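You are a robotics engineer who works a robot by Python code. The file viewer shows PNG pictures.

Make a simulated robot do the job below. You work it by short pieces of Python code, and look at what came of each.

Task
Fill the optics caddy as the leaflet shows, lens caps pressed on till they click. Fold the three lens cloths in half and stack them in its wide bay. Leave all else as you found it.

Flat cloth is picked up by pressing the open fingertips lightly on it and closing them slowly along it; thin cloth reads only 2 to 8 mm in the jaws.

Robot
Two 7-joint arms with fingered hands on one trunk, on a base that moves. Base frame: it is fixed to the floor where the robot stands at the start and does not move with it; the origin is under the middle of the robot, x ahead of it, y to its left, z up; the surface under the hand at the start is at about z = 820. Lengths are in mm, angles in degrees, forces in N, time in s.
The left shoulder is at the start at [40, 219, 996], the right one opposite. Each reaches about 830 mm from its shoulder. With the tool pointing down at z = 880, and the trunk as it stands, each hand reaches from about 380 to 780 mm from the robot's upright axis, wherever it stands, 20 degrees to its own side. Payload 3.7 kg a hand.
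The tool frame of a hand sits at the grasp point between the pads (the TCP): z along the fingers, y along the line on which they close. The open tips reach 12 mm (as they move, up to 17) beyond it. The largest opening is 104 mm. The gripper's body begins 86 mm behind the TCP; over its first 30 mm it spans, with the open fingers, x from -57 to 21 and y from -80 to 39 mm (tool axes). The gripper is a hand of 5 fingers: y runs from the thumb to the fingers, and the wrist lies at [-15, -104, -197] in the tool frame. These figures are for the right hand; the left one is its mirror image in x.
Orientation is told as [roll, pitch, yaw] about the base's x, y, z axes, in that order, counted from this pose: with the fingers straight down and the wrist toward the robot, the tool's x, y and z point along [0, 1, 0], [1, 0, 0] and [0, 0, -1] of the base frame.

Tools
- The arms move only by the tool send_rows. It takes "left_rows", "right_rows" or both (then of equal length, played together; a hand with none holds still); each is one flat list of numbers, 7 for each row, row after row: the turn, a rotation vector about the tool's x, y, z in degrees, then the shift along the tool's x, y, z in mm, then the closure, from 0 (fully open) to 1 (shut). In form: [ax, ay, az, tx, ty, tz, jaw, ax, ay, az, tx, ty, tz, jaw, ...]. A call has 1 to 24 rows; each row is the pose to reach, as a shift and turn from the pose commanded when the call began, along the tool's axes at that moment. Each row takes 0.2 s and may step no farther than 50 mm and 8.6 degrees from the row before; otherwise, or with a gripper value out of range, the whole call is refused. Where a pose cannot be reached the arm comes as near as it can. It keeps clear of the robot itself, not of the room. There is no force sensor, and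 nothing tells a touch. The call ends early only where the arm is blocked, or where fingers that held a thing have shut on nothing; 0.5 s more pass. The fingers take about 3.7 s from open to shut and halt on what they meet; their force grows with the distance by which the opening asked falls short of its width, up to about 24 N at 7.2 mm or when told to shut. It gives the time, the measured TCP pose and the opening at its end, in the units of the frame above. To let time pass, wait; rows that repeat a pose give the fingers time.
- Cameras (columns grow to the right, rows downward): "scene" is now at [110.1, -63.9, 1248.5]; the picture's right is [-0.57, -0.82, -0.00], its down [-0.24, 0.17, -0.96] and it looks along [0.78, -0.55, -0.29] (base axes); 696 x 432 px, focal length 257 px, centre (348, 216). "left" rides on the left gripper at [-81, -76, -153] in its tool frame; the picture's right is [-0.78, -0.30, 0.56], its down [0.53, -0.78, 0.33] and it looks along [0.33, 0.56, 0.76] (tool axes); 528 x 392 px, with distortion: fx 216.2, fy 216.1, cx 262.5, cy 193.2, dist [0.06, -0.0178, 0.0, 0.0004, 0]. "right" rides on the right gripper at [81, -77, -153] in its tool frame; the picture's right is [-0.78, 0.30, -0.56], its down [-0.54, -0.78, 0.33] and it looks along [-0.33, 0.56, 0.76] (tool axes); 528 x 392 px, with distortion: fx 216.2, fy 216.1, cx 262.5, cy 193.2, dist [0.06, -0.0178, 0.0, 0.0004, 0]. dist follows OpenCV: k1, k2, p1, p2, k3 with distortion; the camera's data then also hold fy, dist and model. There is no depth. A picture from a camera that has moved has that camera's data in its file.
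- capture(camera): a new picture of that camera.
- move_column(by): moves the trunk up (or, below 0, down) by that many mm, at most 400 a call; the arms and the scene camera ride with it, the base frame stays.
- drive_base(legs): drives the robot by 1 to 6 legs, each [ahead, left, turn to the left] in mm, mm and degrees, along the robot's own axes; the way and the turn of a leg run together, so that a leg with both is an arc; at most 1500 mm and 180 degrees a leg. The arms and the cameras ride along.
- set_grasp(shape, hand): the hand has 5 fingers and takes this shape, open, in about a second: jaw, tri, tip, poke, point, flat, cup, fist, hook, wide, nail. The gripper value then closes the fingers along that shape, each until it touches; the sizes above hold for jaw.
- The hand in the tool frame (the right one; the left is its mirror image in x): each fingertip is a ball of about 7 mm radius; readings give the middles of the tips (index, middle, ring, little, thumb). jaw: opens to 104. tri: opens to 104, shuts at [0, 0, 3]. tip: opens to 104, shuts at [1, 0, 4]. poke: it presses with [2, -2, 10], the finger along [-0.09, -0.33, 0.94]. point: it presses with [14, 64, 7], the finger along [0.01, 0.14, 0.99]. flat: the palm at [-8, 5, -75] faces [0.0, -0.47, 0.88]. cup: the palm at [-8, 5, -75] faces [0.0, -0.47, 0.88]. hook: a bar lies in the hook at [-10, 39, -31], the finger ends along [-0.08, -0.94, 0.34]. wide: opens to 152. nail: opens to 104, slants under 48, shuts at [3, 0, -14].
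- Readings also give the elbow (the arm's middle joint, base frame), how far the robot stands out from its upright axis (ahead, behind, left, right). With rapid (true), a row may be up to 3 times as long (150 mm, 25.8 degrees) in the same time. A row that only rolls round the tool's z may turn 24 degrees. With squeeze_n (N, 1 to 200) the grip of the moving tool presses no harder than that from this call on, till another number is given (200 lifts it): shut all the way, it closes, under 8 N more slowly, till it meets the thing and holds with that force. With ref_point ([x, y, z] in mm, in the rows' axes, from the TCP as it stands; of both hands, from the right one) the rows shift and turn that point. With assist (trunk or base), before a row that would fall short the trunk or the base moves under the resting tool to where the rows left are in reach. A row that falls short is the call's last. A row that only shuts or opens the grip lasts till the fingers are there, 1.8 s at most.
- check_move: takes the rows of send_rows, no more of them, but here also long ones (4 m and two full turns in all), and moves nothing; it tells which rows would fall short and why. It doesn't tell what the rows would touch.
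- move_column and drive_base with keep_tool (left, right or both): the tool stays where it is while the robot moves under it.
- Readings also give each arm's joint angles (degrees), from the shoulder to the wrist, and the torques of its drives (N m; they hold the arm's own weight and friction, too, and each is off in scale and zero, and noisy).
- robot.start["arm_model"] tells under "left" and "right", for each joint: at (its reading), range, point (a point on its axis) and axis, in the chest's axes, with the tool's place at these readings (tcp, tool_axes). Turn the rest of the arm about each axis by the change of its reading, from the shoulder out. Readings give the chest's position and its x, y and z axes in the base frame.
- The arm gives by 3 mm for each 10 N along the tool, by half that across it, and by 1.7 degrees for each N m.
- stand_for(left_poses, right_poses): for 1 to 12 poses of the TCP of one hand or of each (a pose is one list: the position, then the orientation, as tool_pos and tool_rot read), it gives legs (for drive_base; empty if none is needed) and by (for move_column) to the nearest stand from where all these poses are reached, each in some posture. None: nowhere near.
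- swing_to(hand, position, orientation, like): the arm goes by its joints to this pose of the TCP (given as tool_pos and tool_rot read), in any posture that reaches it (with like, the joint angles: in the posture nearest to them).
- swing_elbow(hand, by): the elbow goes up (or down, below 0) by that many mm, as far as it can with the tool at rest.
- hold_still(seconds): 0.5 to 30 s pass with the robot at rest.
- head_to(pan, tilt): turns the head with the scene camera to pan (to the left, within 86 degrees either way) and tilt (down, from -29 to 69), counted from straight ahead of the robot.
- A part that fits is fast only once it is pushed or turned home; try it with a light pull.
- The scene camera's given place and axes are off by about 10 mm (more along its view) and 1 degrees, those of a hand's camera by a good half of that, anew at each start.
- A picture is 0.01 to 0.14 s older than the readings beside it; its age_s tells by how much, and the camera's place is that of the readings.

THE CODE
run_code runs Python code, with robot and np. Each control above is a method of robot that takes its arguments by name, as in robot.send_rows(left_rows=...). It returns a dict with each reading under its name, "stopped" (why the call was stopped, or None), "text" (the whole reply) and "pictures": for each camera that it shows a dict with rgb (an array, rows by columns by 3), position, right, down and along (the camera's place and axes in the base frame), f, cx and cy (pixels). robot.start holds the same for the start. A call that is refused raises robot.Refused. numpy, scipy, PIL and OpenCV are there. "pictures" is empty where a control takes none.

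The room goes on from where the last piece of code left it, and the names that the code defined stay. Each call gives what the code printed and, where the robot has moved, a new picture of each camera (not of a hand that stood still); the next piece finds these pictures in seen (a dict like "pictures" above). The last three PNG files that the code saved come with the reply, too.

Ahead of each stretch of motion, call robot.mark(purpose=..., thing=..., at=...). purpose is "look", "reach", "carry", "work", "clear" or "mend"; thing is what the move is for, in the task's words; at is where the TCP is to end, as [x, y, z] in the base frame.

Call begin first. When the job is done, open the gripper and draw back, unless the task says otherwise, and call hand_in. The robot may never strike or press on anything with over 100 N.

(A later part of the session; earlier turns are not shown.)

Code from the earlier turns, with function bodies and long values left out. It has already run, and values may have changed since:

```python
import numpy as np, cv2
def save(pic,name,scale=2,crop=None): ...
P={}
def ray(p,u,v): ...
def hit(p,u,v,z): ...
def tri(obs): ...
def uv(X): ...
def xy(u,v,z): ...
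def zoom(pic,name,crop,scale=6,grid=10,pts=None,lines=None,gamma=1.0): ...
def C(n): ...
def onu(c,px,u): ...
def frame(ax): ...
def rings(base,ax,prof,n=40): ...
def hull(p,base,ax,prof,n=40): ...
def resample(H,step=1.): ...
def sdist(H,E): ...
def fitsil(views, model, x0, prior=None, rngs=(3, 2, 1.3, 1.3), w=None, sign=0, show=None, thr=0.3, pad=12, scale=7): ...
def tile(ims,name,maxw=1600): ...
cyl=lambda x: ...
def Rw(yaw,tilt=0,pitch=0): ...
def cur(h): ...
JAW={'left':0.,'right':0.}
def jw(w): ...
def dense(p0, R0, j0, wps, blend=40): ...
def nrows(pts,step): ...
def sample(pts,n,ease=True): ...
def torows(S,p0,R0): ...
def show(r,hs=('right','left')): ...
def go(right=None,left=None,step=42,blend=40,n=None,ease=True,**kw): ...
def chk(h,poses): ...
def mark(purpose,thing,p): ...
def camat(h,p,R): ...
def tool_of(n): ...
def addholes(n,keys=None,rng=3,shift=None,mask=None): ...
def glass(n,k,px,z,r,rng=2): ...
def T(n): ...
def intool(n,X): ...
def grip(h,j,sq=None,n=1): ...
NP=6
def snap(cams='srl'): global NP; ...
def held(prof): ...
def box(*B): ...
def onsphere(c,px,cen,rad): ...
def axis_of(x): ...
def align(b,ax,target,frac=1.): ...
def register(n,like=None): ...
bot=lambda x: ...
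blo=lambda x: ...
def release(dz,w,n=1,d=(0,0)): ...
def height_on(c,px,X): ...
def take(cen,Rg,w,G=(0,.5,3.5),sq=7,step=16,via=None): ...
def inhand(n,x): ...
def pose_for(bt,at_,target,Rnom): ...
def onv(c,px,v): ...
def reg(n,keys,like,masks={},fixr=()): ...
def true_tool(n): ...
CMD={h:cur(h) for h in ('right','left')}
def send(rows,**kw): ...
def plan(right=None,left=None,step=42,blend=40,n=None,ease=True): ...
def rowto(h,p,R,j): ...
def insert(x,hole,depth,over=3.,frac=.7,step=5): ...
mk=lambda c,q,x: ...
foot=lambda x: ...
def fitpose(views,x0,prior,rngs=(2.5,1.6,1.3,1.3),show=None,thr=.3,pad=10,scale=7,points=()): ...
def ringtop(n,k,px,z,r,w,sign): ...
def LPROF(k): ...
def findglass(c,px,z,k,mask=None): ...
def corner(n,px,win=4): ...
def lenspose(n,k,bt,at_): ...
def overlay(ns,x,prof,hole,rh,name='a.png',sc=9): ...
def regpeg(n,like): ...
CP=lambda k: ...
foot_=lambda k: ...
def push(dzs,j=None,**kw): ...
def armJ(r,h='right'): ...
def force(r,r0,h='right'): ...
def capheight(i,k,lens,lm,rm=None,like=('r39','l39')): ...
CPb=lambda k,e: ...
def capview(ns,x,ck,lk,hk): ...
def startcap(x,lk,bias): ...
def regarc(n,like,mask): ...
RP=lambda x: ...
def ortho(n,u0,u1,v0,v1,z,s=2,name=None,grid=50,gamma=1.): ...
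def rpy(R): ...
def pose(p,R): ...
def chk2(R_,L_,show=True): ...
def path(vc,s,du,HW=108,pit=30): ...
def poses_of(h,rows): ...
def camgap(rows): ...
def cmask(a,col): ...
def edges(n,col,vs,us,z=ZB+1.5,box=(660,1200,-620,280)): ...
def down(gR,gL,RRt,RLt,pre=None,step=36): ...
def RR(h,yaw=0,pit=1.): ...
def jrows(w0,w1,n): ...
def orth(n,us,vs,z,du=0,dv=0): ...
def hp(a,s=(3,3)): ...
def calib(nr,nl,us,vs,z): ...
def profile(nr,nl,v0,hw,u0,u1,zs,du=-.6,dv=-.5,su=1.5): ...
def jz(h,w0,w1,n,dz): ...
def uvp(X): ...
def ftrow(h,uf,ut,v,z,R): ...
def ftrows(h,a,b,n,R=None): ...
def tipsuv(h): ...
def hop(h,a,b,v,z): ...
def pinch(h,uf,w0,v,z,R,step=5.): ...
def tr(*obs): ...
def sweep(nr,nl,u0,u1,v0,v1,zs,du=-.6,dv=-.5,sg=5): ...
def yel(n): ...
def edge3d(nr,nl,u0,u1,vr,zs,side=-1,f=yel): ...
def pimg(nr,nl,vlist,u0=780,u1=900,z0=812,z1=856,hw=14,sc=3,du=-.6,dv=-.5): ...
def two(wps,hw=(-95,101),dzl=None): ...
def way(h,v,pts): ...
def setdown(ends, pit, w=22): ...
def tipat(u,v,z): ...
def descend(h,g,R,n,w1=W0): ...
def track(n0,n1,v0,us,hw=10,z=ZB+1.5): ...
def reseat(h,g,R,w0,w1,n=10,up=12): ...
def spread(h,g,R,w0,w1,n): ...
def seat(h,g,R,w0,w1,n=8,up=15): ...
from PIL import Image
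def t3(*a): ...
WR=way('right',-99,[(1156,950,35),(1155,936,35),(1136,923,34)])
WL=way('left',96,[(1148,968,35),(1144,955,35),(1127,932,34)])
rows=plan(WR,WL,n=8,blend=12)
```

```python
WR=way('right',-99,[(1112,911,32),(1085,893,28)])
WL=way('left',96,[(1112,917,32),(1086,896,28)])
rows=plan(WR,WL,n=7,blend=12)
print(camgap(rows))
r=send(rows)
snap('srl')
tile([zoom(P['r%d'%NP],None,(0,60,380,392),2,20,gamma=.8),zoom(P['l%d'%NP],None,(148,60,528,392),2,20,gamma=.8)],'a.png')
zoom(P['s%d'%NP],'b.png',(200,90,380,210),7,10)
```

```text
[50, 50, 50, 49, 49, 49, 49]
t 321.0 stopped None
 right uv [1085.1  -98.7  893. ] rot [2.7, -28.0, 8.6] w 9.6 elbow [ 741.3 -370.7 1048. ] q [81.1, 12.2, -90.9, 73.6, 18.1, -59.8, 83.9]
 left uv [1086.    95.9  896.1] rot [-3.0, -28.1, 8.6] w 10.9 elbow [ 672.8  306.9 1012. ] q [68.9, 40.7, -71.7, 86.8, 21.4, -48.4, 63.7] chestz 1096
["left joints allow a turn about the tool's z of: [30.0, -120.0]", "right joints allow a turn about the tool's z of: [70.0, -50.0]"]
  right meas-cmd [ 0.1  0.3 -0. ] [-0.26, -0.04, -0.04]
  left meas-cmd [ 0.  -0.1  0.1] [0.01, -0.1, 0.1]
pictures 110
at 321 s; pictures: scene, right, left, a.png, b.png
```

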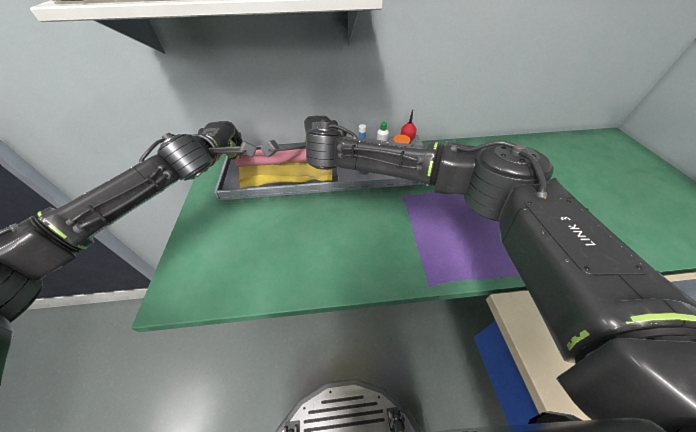

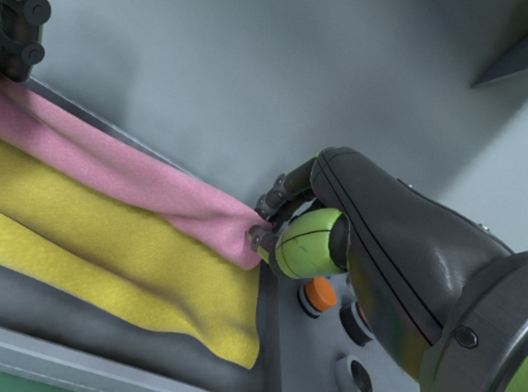

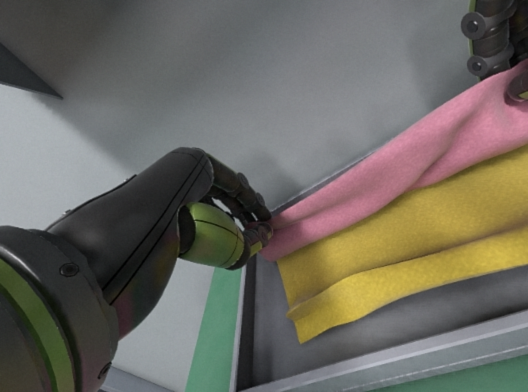

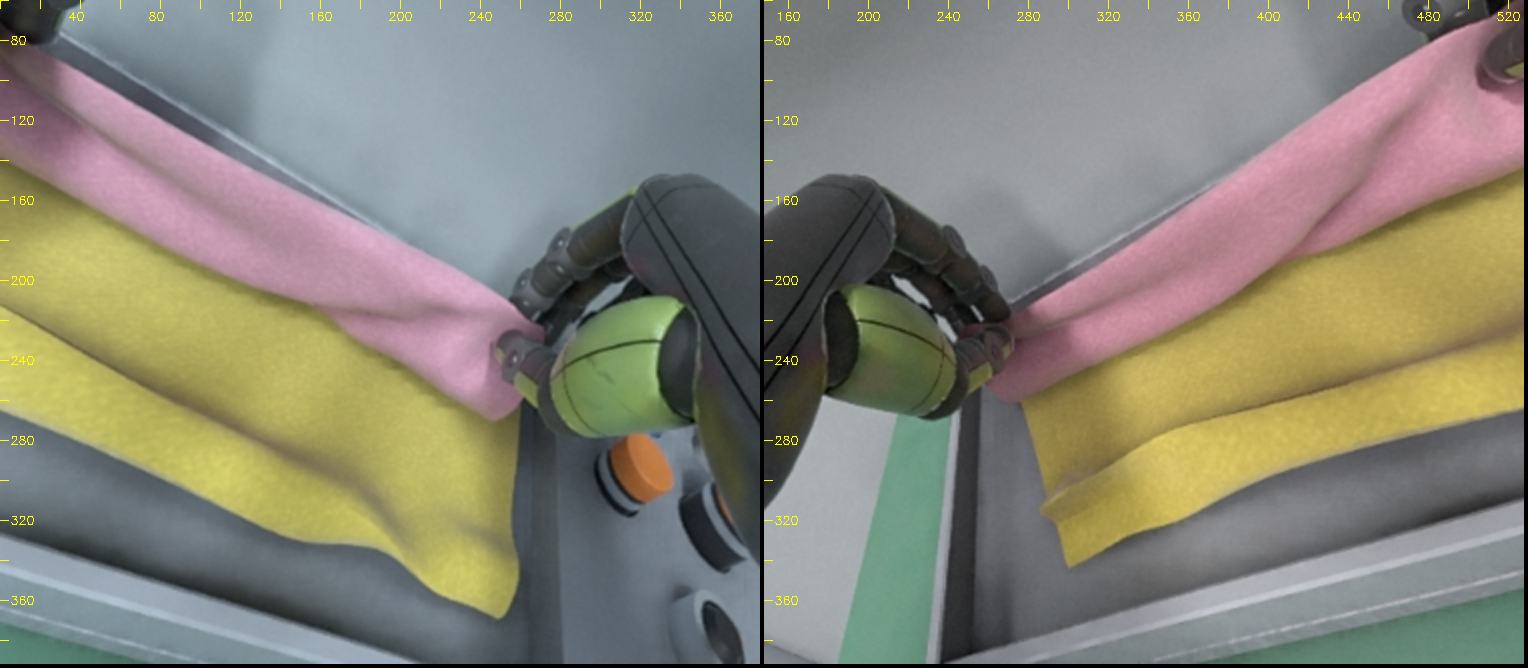

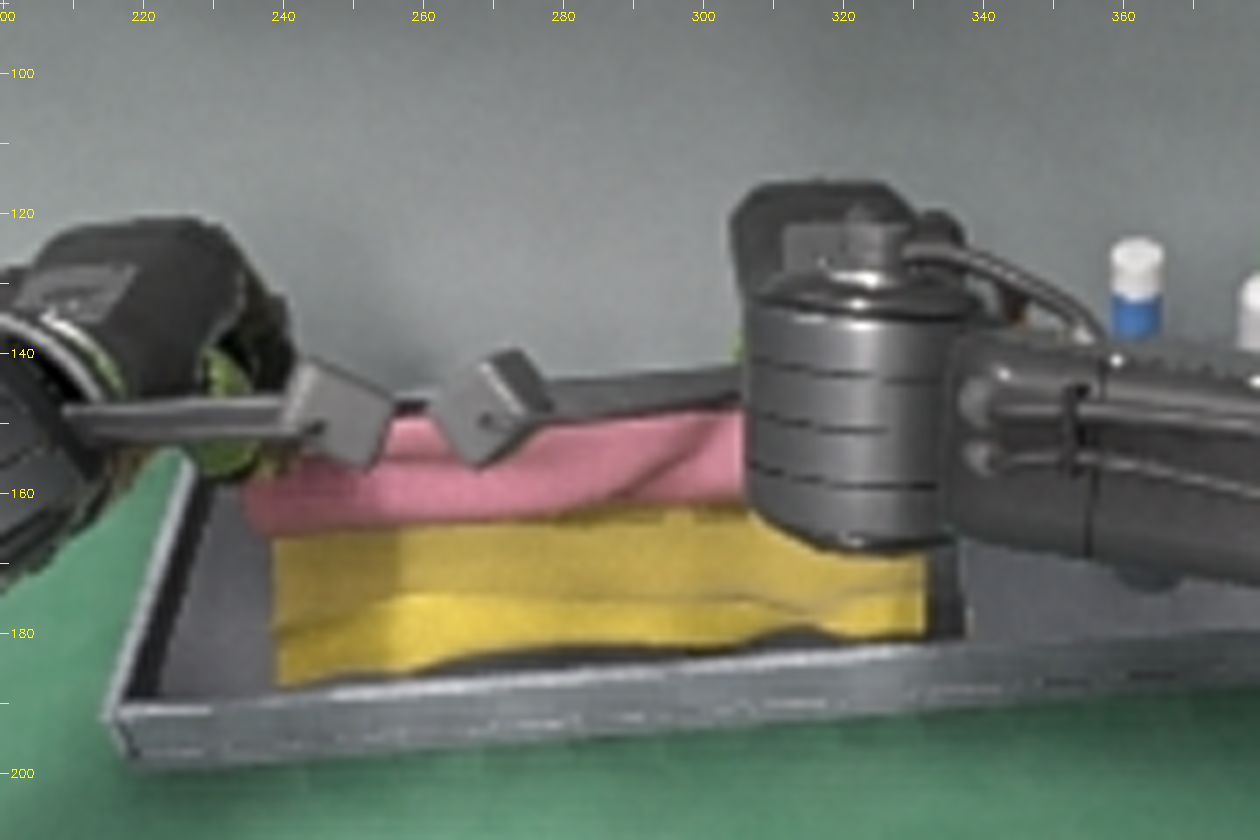

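```python
WR=way('right',-99,[(1060,878,23),(1042,864,17)])
WL=way('left',96,[(1060,879,23),(1042,864,17)])
rows=plan(WR,WL,n=6,blend=12)
print(camgap(rows))
r=send(rows)
snap('srl')
tile([zoom(P['r%d'%NP],None,(0,20,380,392),2,20,gamma=.8),zoom(P['l%d'%NP],None,(148,20,528,392),2,20,gamma=.8)],'a.png')
tile([ortho(n%NP,980,1200,-170,170,836,2.3,None) for n in('r%d','l%d')],'b.png')
```

```text
[49, 49, 49, 49, 49, 49]
t 322.7 stopped None
 right uv [1041.8  -98.5  864. ] rot [3.1, -17.0, 8.5] w 9.6 elbow [ 739.6 -381.5 1048.1] q [81.1, 14.1, -90.6, 78.8, 29.8, -64.7, 80.1]
 left uv [1042.    95.7  863.7] rot [-3.0, -16.9, 8.4] w 10.9 elbow [ 665.1  317.2 1014.9] q [69.1, 43.0, -73.0, 91.4, 32.9, -55.7, 59.1] chestz 1096
["left joints allow a turn about the tool's z of: [110.0, -130.0]", "right joints allow a turn about the tool's z of: [80.0, -50.0]"]
  right meas-cmd [-0.2  0.5  0. ] [0.09, 0.01, 0.03]
  left meas-cmd [-0.  -0.3 -0.3] [-0.01, 0.1, -0.1]
pictures 111
at 323 s; pictures: scene, right, left, a.png, b.png
```

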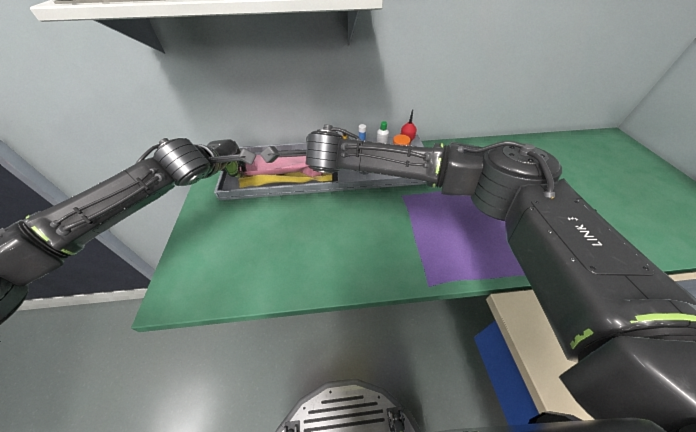

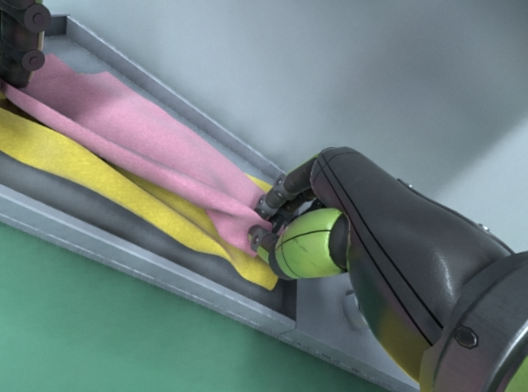

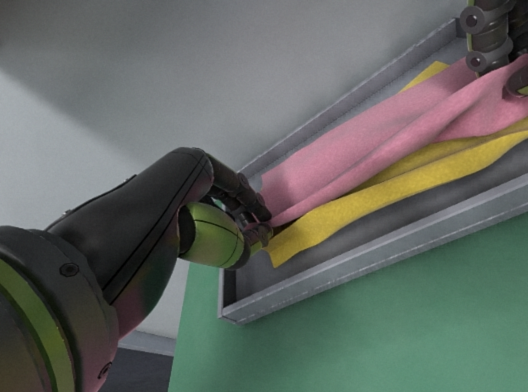

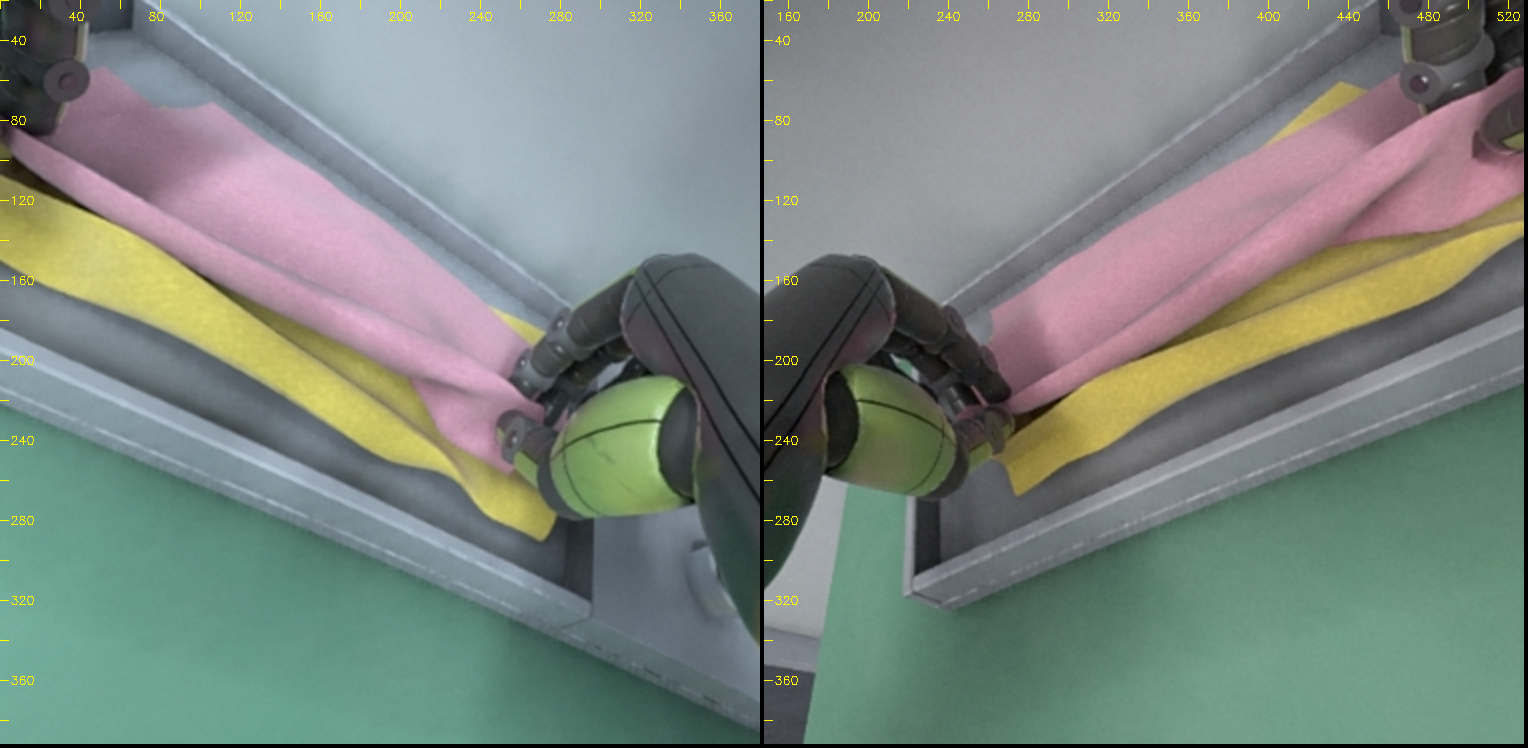

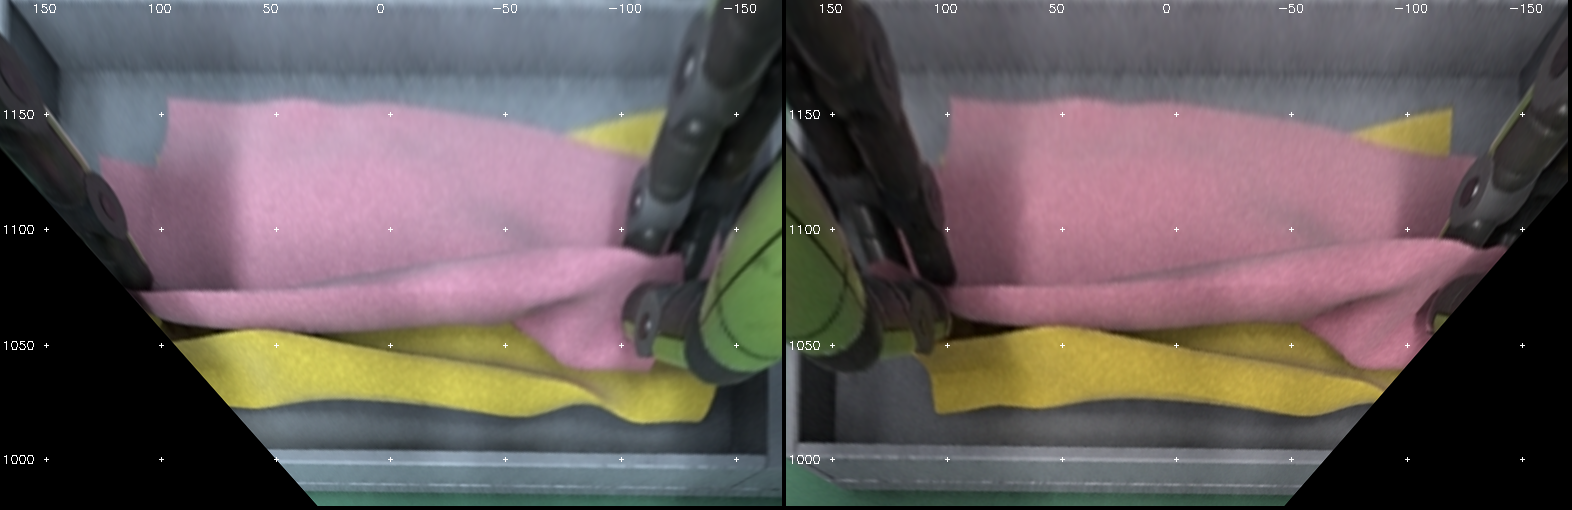

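```python
rows={}
for h,v in(('right',-99),('left',96)):
    R=RR(h,0,14);p=xy(1039,v,859);a=plan(**{h:[(p,R,1.)]},n=2)[h]
    b=[rowto(h,p-R@[0,x/2-5,0]+[0,0,(x-10)*.17],R,jw(x)) for x in(17,24,31,36,36)]
    q=p-R@[0,13,0]+[0,0,4.4]
    c=[rowto(h,q+xy(-du,0,dz),R,jw(36)) for du,dz in((5,4),(11,12),(17,24),(22,38),(25,48))]
    rows[h]=np.vstack([a,b,c])
print(camgap(rows))
for a,b in zip(poses_of('right',rows['right']),poses_of('left',rows['left'])): print(uv(a[0]),uv(b[0]))
```

```text
[49, 49, 49, 49, 49, 49, 49, 49, 49, 49, 49, 49]
[1040.5  -98.9  861.5] [1040.5   96.   861.5]
[1039.  -99.  859.] [1039.   96.  859.]
[1035.6  -99.   859.3] [1035.6   96.   859.3]
[1032.2  -99.   859.7] [1032.2   96.   859.7]
[1028.8  -99.   860. ] [1028.8   96.   860. ]
[1026.4  -99.   860.3] [1026.4   96.   860.3]
[1026.4  -99.   860.3] [1026.4   96.   860.3]
[1021.4  -99.   864.3] [1021.4   96.   864.3]
[1015.4  -99.   872.3] [1015.4   96.   872.3]
[1009.4  -99.   884.3] [1009.4   96.   884.3]
[1004.4  -99.   898.3] [1004.4   96.   898.3]
[1001.4  -99.   908.3] [1001.4   96.   908.3]
at 323 s; pictures: none, as the robot has not moved
```

```python
rows={}
for h,v in(('right',-99),('left',96)):
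    R=RR(h,0,11);p=xy(1039,v,860);a=plan(**{h:[(p,R,1.)]},n=2)[h]
    b=[rowto(h,p-R@[0,x/2-5,0]+[0,0,(x-10)*.3],R,jw(x)) for x in(17,24,31,31)]
    q=p-R@[0,10.5,0]+[0,0,6.3]
    c=[rowto(h,q+xy(-du,0,dz),R,jw(31)) for du,dz in((4,5),(10,14),(16,27),(21,40),(24,50))]
    rows[h]=np.vstack([a,b,c])
print(camgap(rows))
mark('clear','pink lens cloth',xy(1005,-99,914))
r=send(rows)
snap('srl')
tile([zoom(P['r%d'%NP],None,(0,20,380,392),2,20,gamma=.8),zoom(P['l%d'%NP],None,(148,20,528,392),2,20,gamma=.8)],'a.png')
tile([ortho(n%NP,980,1200,-170,170,836,2.3,None) for n in('r%d','l%d')],'b.png')
```

```text
[49, 49, 49, 49, 49, 49, 49, 49, 49, 49, 49]
t 325.2 stopped None
 right uv [1004.2  -98.9  914.7] rot [3.2, -10.9, 8.4] w 30.4 elbow [ 741. -394. 1079.] q [86.7, 16.3, -86.7, 86.2, 41.5, -74.0, 76.2]
 left uv [1004.    96.7  914.7] rot [-3.0, -11.2, 8.3] w 31.4 elbow [ 661.3  331.8 1045.8] q [76.0, 46.5, -72.0, 98.8, 44.9, -66.5, 55.9] chestz 1096
["left joints allow a turn about the tool's z of: [120.0, -140.0]", "right joints allow a turn about the tool's z of: [90.0, -110.0]"]
  right meas-cmd [-0.5  0.1  0.4] [0.18, 0.13, -0.06]
  left meas-cmd [-0.7  0.7  0.4] [0.03, -0.2, -0.2]
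pictures 112
at 325 s; pictures: scene, right, left, a.png, b.png
```

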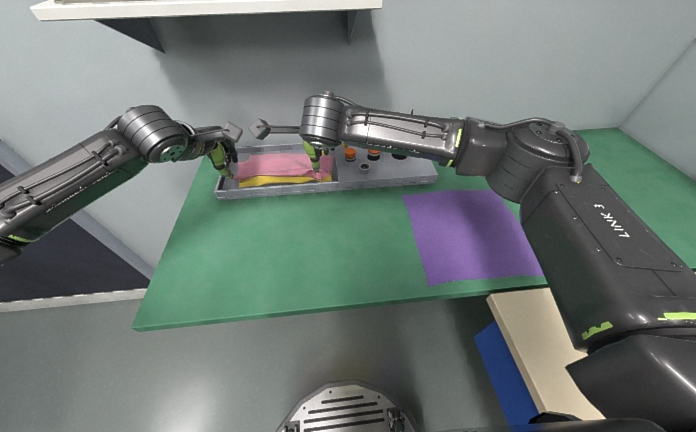

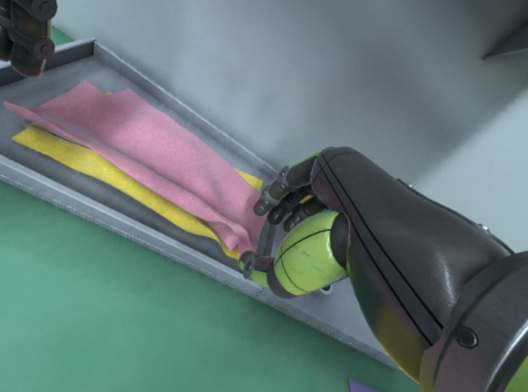

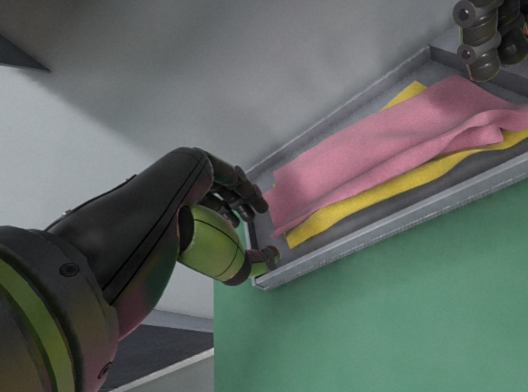

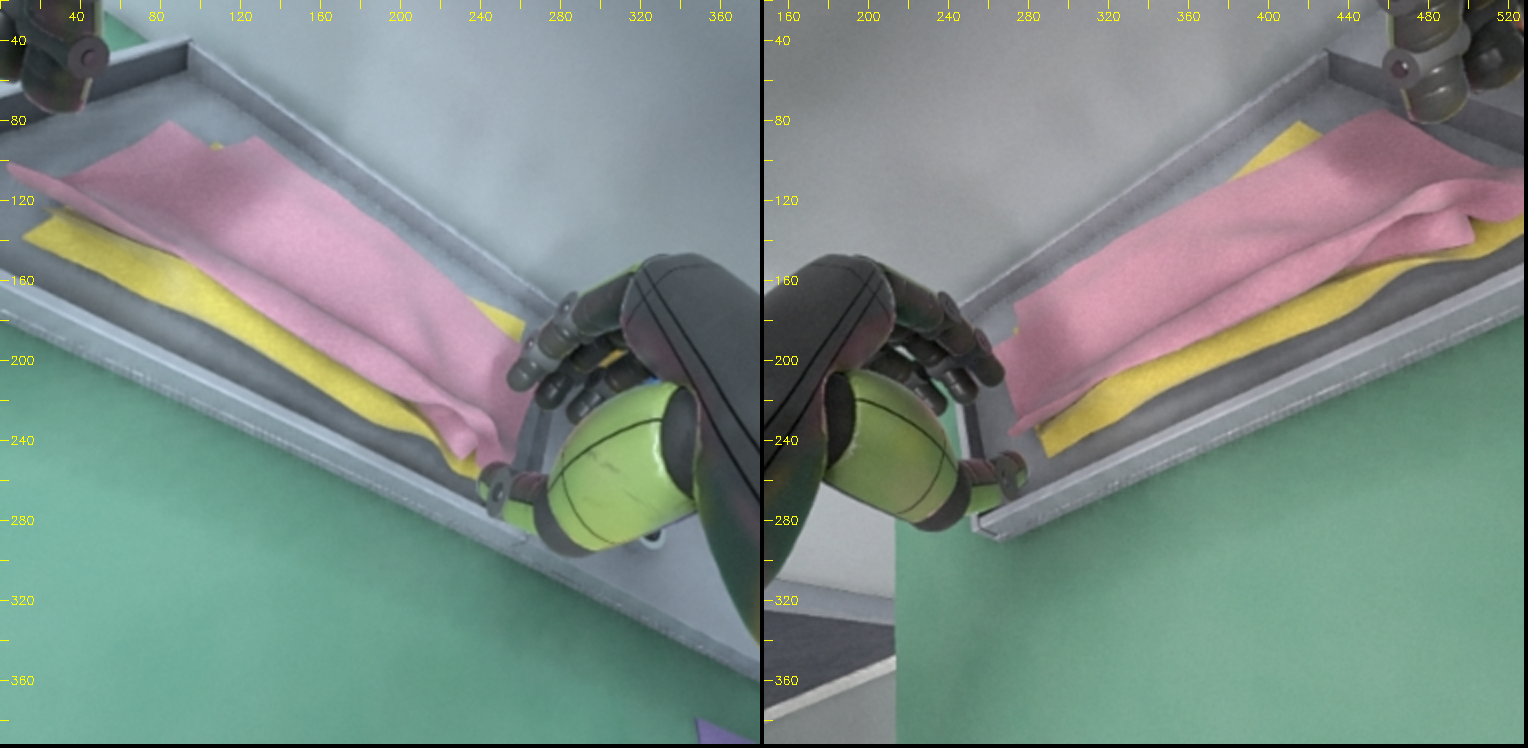

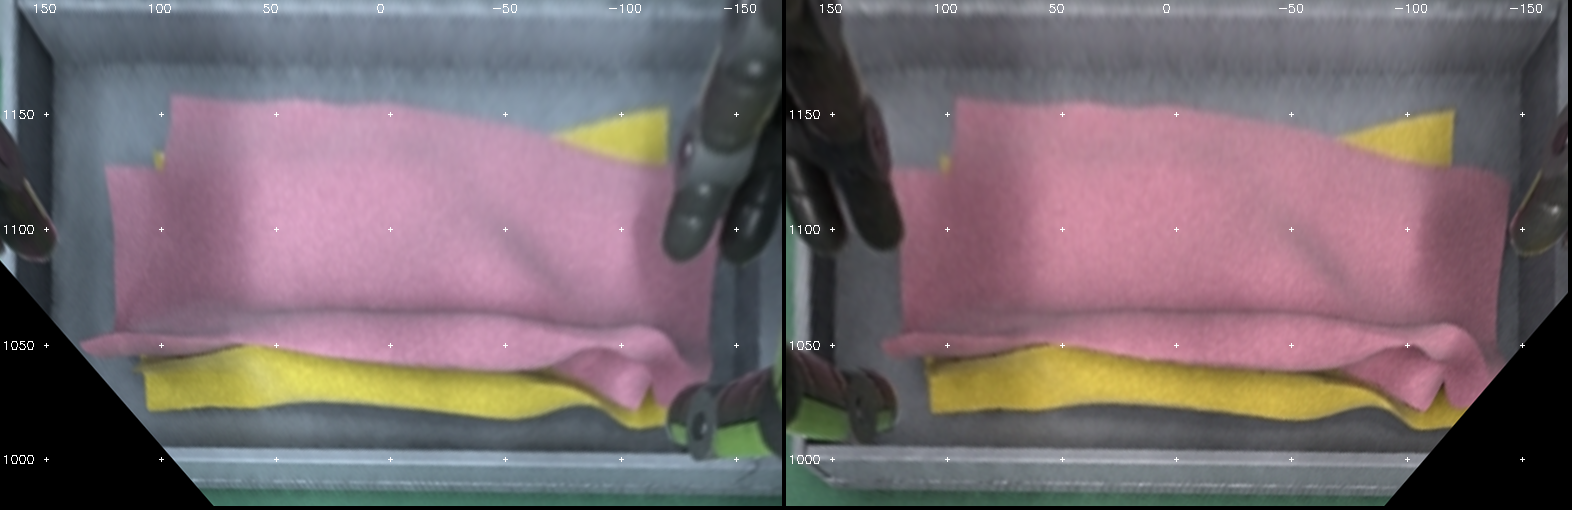

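```python
a=pimg('r112','l112',[80,40,0,-40,-80],u0=1000,u1=1170,z0=824,z1=880,hw=10,sc=2)
Image.fromarray(a).save('a.png')
zoom(P['s112'],'b.png',(210,130,350,205),10,10)
tile([zoom(P['l112'],None,(400,70,528,180),6,10,gamma=.8),zoom(P['r112'],None,(170,170,290,280),6,10,gamma=.8)],'c.png')
```

```text
at 325 s; pictures: a.png, b.png, c.png
```

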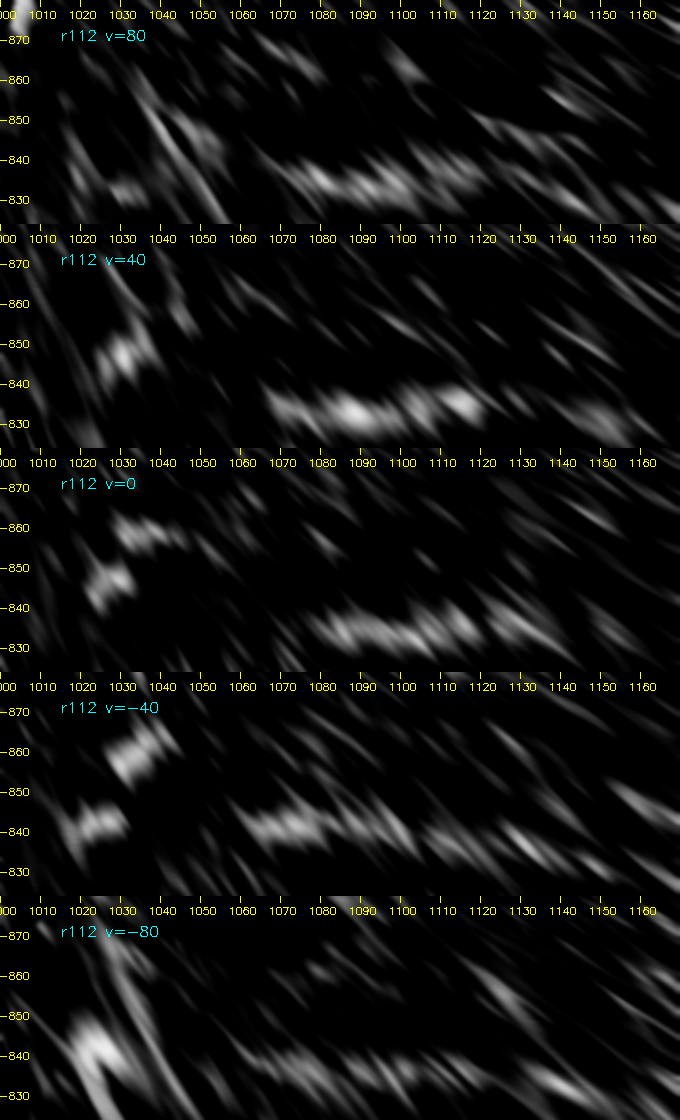

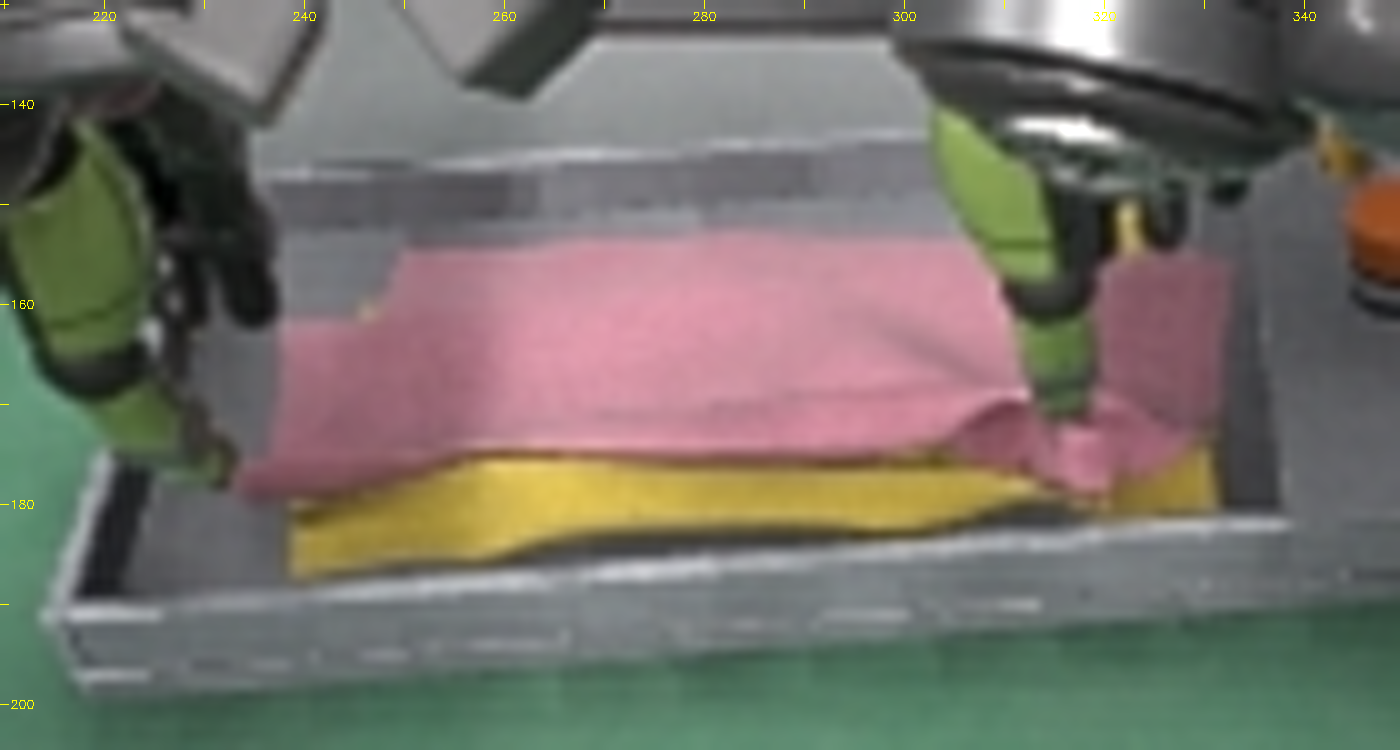

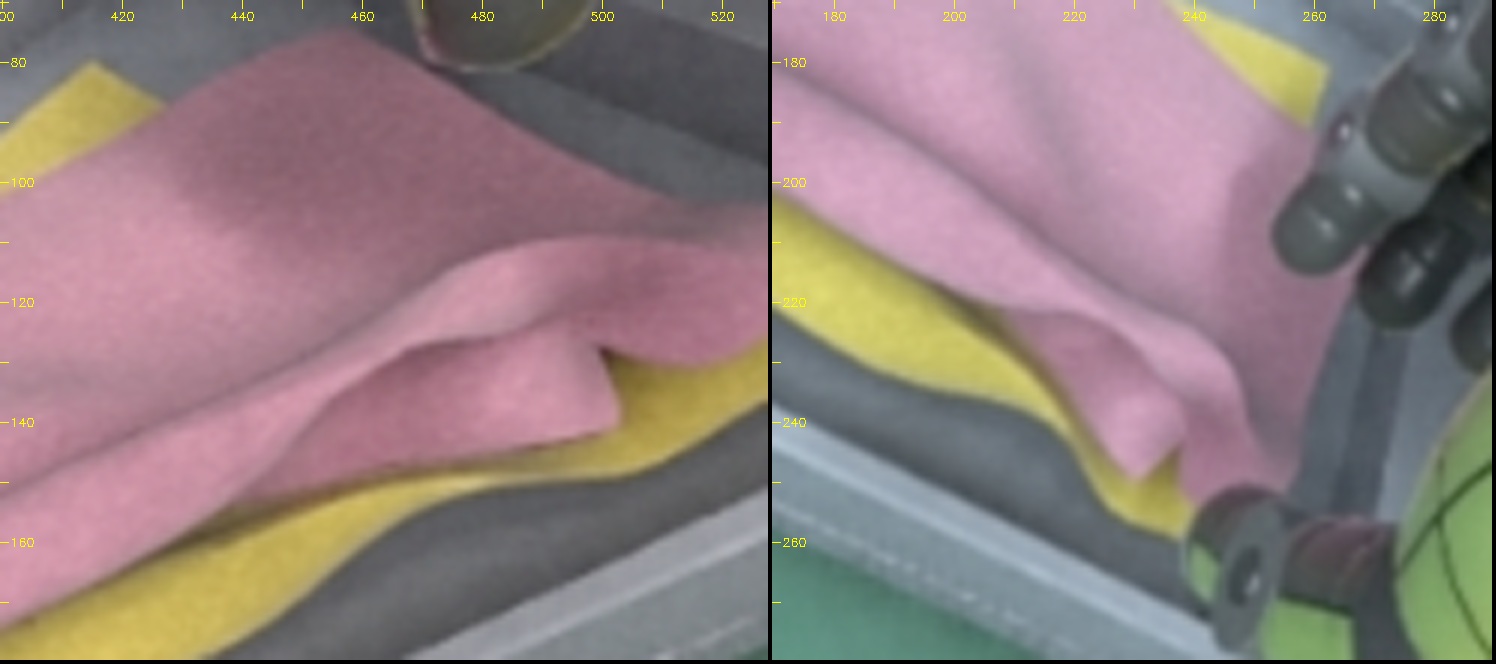

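```python
R=Rw(0,0,8)
WR=[(xy(1040,-94,893),R,.95),(xy(1047,-90,876),R,1.),(xy(1039,-90,862),R,1.),(xy(1029,-90,849.5),R,1.)]
rows=plan(right=WR,n=9,blend=10)
rows['right'][:,6]=np.minimum(1,JAW['right']+np.arange(1,10)*.056)
rows['right']=np.vstack([rows['right'],rows['right'][-1:],[rowto('right',xy(u,-90,z),R,j) for u,z,j in((1028,856,1.),(1026,872,1.),(1020,895,.97),(1012,912,.92))]])
pl=CMD['left'];print([round(float(np.linalg.norm(a[0]+a[1]@[81,-77,-153]-pl[0]-pl[1]@[-81,-77,-153]))) for a in poses_of('right',rows['right'])])
print(np.round(rows['right'][:,6],2))
```

```text
[48, 49, 53, 60, 67, 72, 74, 77, 78, 78, 73, 60, 44, 36]
[0.8 0.8 0.9 0.9 1.  1.  1.  1.  1.  1.  1.  1.  1.  0.9]
at 325 s; pictures: none, as the robot has not moved
```

```python
rows['right']=np.vstack([rows['right'][:10],[rowto('right',xy(u,v,z),R,j) for u,v,z,j in((1028,-90,857,1.),(1026,-93,874,1.),(1018,-103,897,.96),(1008,-112,914,.9))]])
print([round(float(np.linalg.norm(a[0]+a[1]@[81,-77,-153]-pl[0]-pl[1]@[-81,-77,-153]))) for a in poses_of('right',rows['right'])])
mark('work','pink lens cloth',xy(1029,-90,850))
r=send(rows,squeeze_n=200)
snap('srl')
tile([ortho(n,980,1200,-170,170,836,2.3,None) for n in('r112','l112','r%d'%NP,'l%d'%NP)],'b.png')
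Image.fromarray(pimg('r%d'%NP,'l%d'%NP,[40,0,-40,-80],u0=1000,u1=1170,z0=824,z1=880,hw=10,sc=2)).save('a.png')
```

```text
[48, 49, 53, 60, 67, 72, 74, 77, 78, 78, 72, 60, 53, 56]
t 328.5 stopped None
 right uv [1008.  -113.   914.3] rot [0.1, -8.3, 8.5] w 8.6 elbow [ 741.4 -390.8 1084.9] q [87.7, 15.9, -86.8, 83.5, 44.9, -75.5, 72.0] chestz 1096
["right joints allow a turn about the tool's z of: [80.0, -110.0]"]
  right meas-cmd [-0.  -1.   0.3] [0.14, -0.28, 0.01]
pictures 113
at 328 s; pictures: scene, right, b.png, a.png
```

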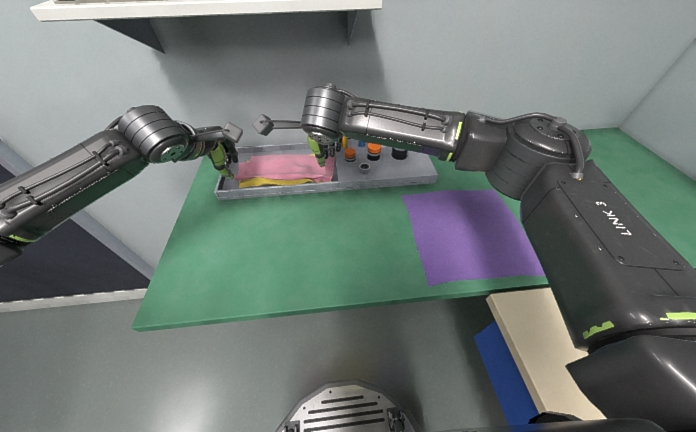

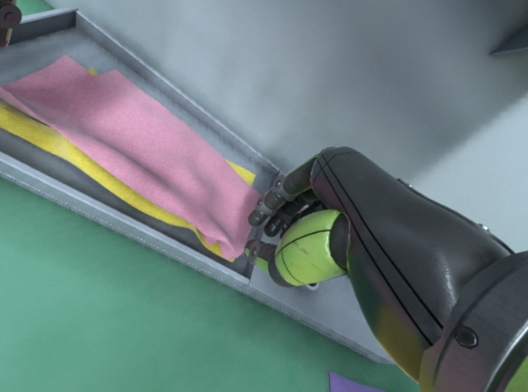

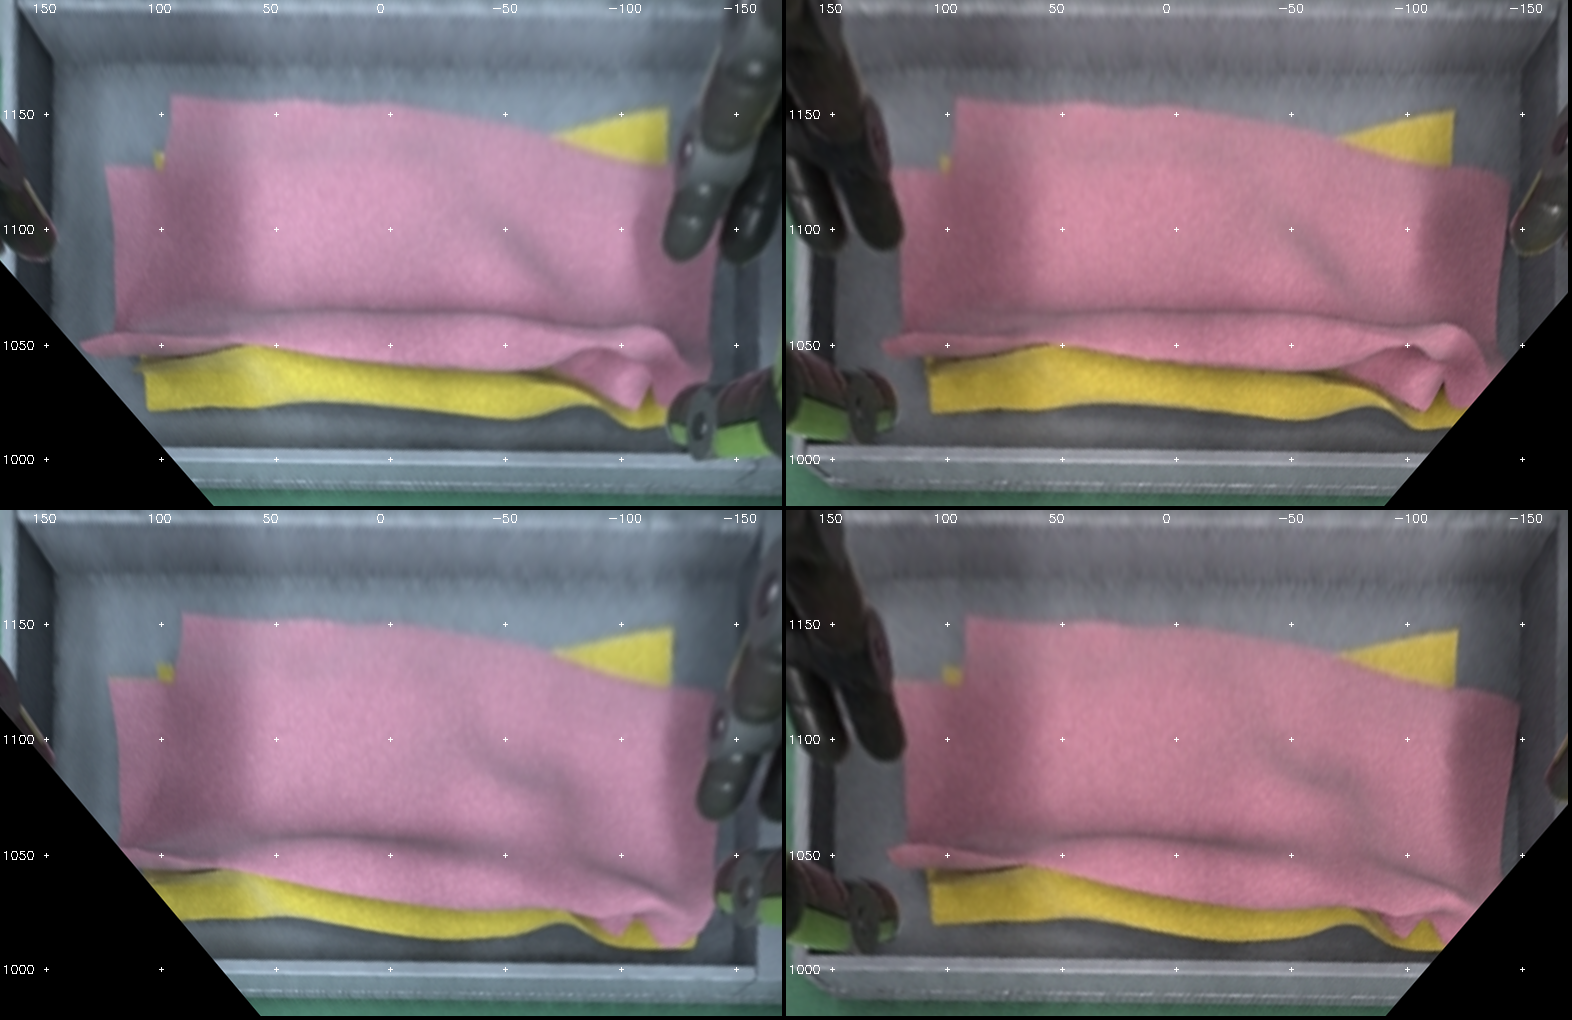

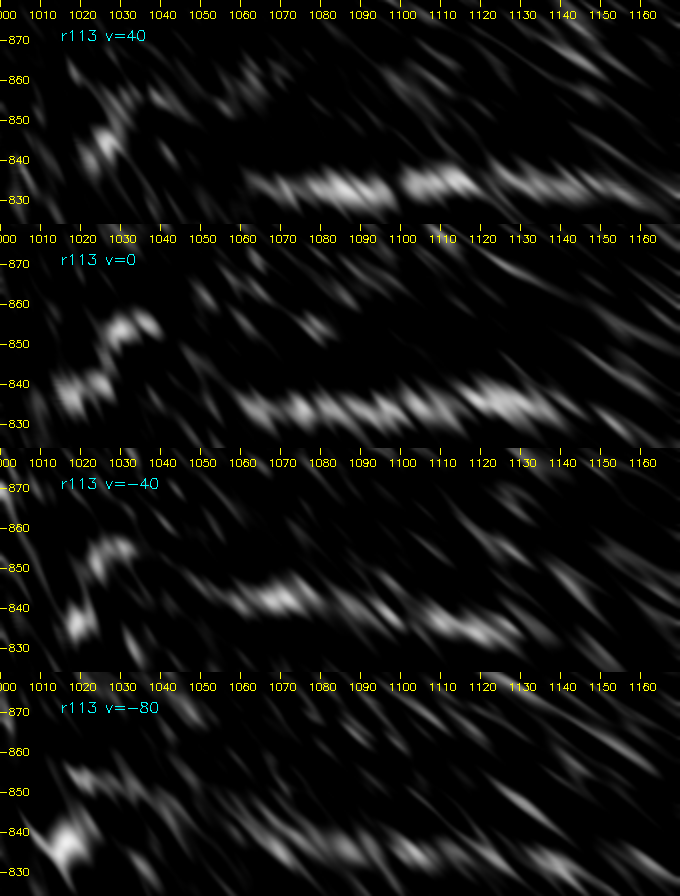

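```python
print([k for k in P if k.startswith('s')][:12])
st=robot.start['pictures']['scene']
save(st,'a.png',2)
edges('s113','purple',[-325,-380,-430,-480],[750,830,900])
gR=xy(822.5,-533,870);gL=xy(828,-333,870)
chk2([(xy(930,-250,930),RR('right',-1,5)),(xy(850,-480,900),RR('right',-2,1)),(gR,RR('right',-2,1)),(gR-[0,0,42],RR('right',-2,1))],[(xy(930,-40,930),RR('left',-1,5)),(xy(850,-275,900),RR('left',-2,1.2)),(gL,RR('left',-2,1.2)),(gL-[0,0,42],RR('left',-2,1.2))])
```

```text
['s0', 's1', 's2', 's3', 's4', 's5', 's6', 's7', 's8', 's9', 's11', 's12']
s113 purple v:near,far [(-325, np.float64(707.0), np.float64(951.0)), (-380, np.float64(709.0), np.float64(952.5)), (-430, np.float64(706.0), np.float64(955.5)), (-480, np.float64(706.0), np.float64(950.0))]
s113 purple u:right,left [(750, np.float64(-548.5), np.float64(-305.0)), (830, np.float64(-558.0), np.float64(-308.5)), (900, np.float64(-555.5), np.float64(-314.5))]
every row is in reach
at 328 s; pictures: scene, a.png
```

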